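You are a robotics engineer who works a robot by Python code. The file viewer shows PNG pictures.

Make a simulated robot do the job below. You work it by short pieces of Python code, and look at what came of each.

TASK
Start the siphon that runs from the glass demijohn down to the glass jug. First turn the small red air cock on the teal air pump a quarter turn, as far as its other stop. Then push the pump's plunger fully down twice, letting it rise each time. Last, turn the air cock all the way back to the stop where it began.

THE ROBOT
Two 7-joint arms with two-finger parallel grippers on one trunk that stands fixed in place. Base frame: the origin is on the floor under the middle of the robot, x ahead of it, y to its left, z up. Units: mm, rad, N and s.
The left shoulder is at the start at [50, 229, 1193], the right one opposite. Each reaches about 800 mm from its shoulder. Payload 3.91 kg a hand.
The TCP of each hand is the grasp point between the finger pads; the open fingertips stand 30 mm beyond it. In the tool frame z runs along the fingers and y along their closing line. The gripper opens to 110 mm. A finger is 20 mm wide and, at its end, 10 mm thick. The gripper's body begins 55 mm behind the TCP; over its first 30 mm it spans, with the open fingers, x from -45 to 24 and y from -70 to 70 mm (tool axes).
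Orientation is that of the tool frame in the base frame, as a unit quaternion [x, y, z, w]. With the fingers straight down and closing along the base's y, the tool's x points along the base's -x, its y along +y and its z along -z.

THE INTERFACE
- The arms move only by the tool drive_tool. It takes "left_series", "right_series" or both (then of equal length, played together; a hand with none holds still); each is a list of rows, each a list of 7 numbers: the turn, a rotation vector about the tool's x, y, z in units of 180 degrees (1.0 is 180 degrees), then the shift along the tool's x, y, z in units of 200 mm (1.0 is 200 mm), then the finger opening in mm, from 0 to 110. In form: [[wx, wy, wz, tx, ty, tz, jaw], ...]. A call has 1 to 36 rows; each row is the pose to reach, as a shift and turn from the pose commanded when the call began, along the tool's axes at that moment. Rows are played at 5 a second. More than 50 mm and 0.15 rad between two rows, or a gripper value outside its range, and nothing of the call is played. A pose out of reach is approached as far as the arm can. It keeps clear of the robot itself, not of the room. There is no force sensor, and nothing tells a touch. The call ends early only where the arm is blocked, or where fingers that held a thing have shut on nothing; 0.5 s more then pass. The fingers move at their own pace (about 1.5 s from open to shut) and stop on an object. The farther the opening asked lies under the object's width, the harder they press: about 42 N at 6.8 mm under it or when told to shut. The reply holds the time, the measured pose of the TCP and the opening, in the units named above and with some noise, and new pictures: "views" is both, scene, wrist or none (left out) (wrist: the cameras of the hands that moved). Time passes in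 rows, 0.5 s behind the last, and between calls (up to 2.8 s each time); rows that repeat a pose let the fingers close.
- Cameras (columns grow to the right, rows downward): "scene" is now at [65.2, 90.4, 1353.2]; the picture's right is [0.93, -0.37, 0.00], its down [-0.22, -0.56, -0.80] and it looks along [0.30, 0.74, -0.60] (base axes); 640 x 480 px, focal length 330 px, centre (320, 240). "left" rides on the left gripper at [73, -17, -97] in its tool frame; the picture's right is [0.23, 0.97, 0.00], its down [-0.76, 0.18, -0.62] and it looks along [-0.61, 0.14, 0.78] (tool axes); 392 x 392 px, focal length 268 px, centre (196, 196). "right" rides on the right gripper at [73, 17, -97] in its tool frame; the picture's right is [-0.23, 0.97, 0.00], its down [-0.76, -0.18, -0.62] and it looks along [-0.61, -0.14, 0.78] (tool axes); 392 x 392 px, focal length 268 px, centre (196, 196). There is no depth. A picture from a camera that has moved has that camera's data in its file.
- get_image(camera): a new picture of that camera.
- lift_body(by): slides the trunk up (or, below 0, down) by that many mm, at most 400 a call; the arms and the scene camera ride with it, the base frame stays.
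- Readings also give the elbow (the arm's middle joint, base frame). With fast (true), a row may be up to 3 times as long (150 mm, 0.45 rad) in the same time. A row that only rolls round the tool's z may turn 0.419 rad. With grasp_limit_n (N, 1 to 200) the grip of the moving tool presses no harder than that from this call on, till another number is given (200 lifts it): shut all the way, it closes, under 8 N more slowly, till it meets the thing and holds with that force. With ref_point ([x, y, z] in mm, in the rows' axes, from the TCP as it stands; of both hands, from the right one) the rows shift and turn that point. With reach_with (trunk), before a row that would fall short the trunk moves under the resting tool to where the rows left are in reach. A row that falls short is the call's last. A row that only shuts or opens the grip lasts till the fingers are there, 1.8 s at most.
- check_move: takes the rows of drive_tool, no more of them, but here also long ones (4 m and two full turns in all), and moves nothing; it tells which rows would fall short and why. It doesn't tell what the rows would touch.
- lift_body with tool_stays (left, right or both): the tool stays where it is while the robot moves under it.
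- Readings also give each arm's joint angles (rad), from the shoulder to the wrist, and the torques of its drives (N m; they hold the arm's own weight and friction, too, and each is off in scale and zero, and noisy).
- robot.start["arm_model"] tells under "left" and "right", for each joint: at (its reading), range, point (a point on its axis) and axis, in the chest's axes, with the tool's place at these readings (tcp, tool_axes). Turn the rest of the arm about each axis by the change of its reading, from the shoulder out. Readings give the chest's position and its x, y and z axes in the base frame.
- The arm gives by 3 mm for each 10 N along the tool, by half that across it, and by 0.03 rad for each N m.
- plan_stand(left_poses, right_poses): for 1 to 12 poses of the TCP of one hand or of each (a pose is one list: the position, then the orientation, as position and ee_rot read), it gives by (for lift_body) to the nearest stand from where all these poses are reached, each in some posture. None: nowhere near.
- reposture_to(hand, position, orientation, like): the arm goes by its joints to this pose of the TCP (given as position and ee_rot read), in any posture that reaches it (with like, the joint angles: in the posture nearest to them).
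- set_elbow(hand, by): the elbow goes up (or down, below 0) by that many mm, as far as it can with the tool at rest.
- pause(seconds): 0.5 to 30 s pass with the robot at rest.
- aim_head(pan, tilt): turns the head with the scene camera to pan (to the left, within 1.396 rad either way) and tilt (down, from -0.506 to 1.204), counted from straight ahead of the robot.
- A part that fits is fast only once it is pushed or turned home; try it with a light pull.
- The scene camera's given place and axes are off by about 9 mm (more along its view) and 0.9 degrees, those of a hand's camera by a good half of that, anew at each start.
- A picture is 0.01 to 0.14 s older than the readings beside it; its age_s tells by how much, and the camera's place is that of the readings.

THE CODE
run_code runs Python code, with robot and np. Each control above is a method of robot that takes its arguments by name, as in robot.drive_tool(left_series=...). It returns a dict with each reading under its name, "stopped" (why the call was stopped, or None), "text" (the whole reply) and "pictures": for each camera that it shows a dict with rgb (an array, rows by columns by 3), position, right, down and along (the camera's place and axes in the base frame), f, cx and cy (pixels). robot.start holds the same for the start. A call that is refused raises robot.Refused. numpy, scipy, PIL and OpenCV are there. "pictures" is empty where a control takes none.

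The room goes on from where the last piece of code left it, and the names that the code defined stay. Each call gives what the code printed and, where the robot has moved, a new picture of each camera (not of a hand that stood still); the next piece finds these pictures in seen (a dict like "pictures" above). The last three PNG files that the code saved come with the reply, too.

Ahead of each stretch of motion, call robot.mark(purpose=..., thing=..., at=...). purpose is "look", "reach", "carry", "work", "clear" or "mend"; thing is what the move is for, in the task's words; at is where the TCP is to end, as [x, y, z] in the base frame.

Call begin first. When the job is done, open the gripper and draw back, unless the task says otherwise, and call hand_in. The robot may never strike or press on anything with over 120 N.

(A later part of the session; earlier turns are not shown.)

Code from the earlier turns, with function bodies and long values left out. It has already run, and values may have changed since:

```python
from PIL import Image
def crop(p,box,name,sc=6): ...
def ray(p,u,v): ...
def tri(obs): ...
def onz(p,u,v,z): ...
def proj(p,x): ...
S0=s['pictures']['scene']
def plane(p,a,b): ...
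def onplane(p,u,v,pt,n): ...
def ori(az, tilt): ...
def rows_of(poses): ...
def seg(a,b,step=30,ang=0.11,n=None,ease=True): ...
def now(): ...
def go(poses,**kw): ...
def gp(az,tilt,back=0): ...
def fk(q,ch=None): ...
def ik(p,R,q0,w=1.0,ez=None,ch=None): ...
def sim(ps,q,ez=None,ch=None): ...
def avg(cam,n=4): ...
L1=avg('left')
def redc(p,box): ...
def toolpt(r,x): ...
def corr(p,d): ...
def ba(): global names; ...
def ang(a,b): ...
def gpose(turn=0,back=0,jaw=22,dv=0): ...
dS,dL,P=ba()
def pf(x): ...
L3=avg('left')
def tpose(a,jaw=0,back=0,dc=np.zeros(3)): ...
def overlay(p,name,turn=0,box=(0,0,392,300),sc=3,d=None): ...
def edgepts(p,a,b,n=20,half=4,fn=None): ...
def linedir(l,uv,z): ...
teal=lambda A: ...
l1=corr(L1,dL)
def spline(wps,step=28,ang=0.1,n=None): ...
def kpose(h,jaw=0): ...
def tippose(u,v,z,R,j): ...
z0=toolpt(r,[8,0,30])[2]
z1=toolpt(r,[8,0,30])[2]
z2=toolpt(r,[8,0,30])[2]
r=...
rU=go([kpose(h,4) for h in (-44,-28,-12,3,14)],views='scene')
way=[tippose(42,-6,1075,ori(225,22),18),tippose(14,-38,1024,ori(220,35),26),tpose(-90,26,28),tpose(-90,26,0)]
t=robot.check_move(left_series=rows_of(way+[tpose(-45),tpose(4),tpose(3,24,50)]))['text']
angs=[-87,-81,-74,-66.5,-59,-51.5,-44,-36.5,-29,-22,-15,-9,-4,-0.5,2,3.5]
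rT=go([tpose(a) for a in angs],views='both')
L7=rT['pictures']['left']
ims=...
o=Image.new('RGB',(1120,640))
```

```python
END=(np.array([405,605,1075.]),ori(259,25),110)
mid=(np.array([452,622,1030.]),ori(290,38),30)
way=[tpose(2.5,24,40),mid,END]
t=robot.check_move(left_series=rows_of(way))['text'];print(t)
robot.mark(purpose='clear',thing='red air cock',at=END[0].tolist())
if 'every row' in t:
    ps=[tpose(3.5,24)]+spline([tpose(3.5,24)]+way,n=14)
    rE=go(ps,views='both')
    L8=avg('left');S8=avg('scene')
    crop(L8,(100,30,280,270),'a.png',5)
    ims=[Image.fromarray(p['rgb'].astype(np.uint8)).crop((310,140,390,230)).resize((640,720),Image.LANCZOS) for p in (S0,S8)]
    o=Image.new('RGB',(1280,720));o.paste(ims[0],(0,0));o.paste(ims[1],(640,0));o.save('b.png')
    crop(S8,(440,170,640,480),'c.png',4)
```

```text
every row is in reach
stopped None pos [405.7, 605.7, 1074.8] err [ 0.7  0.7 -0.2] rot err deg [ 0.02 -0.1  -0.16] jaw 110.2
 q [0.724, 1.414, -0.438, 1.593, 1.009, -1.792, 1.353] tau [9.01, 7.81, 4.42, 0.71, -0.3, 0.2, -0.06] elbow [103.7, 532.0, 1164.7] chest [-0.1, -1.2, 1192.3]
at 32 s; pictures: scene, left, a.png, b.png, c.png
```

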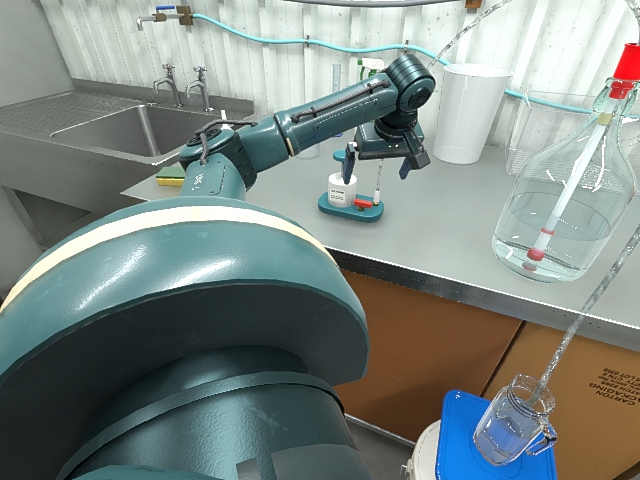

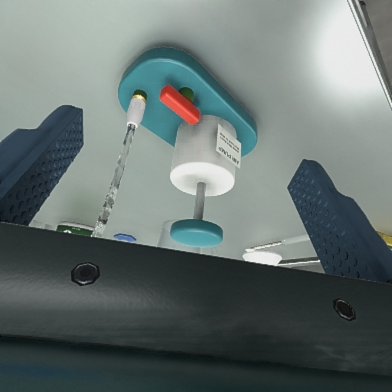

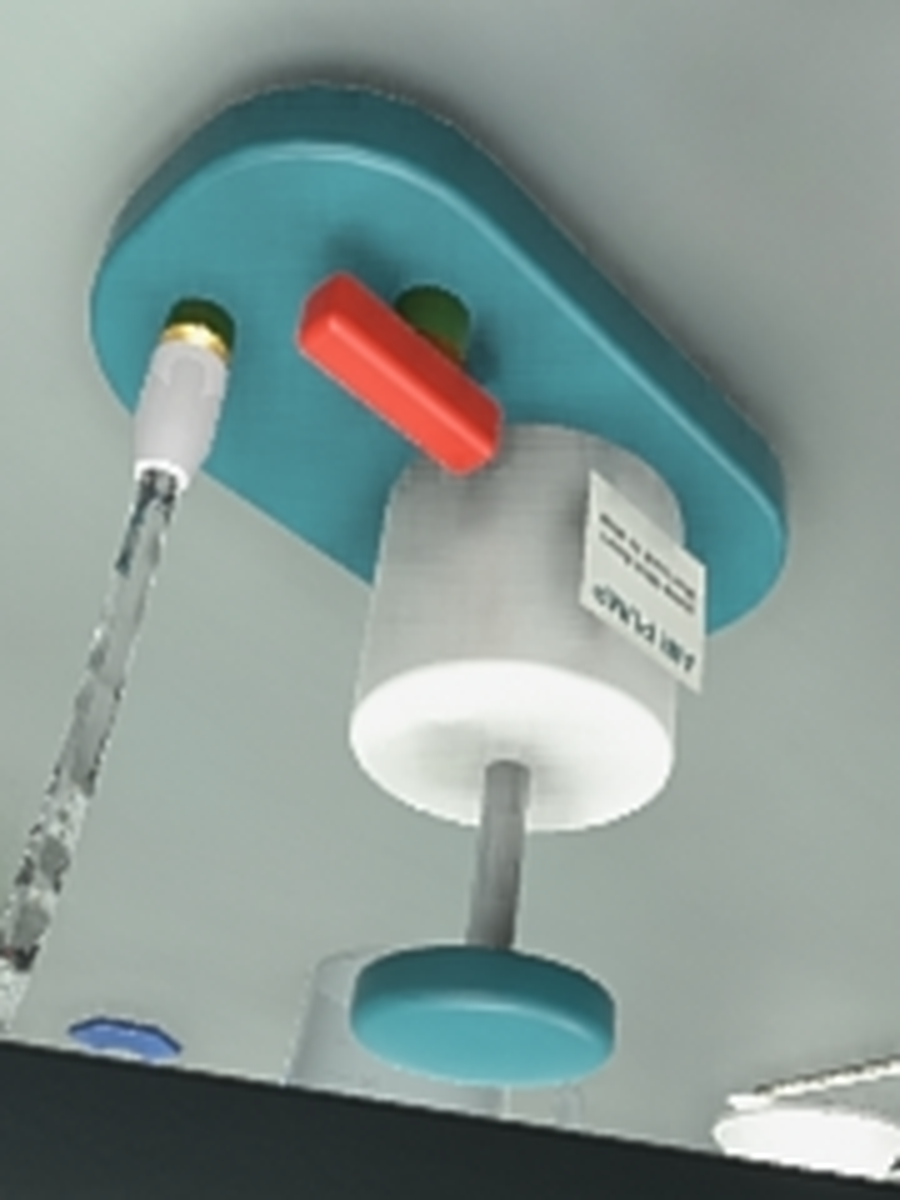

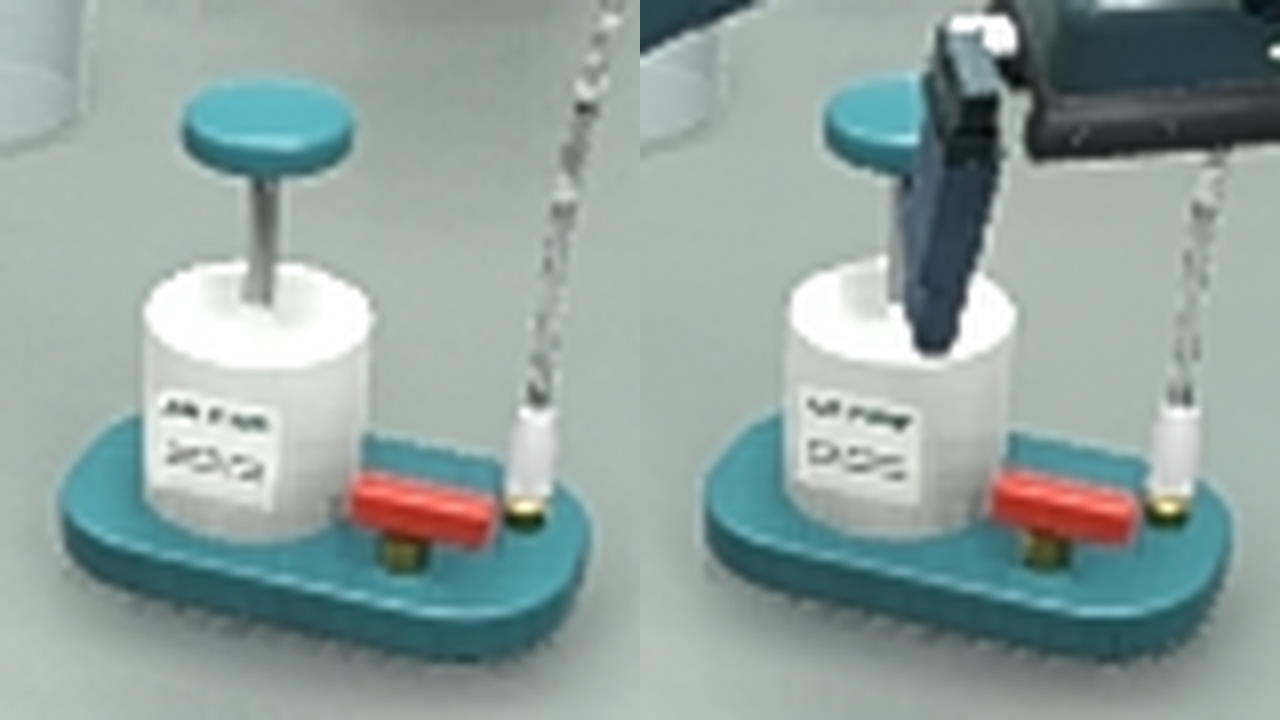

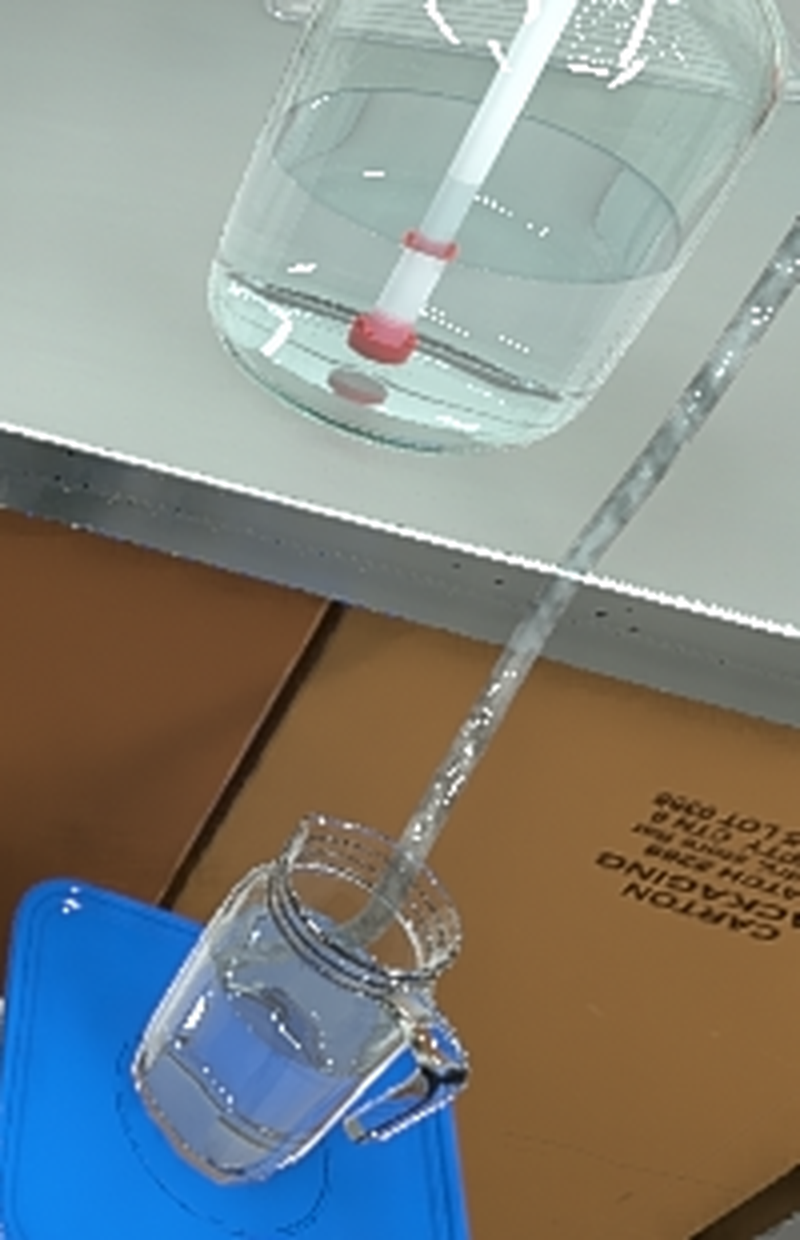

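```python
l8=corr(L8,dL);red=lambda A:A[...,0]-A[...,2]
print('handle start',linedir(l1,edgepts(L1,(162,102),(182,120),half=3,fn=red),946),'base',linedir(l1,edgepts(L1,(205,60),(255,116),fn=teal),908))
print('handle now',linedir(l8,edgepts(L8,(164,102),(182,118),half=3,fn=red),946),'base',linedir(l8,edgepts(L8,(203,66),(247,113),fn=teal),908))
```

```text
handle start (np.float64(134.9), array([436.4, 693.6]), array([32.3,  0.2])) base (np.float64(135.0), array([388. , 698.2]), array([105.6,   0.5]))
handle now (np.float64(135.2), array([437.5, 695.5]), array([32.4,  0.2])) base (np.float64(135.2), array([389.2, 699.6]), array([99.5,  0.5]))
at 32 s; pictures: none, as the robot has not moved
```

Request:
hand_in()

```text
Handed in.
```

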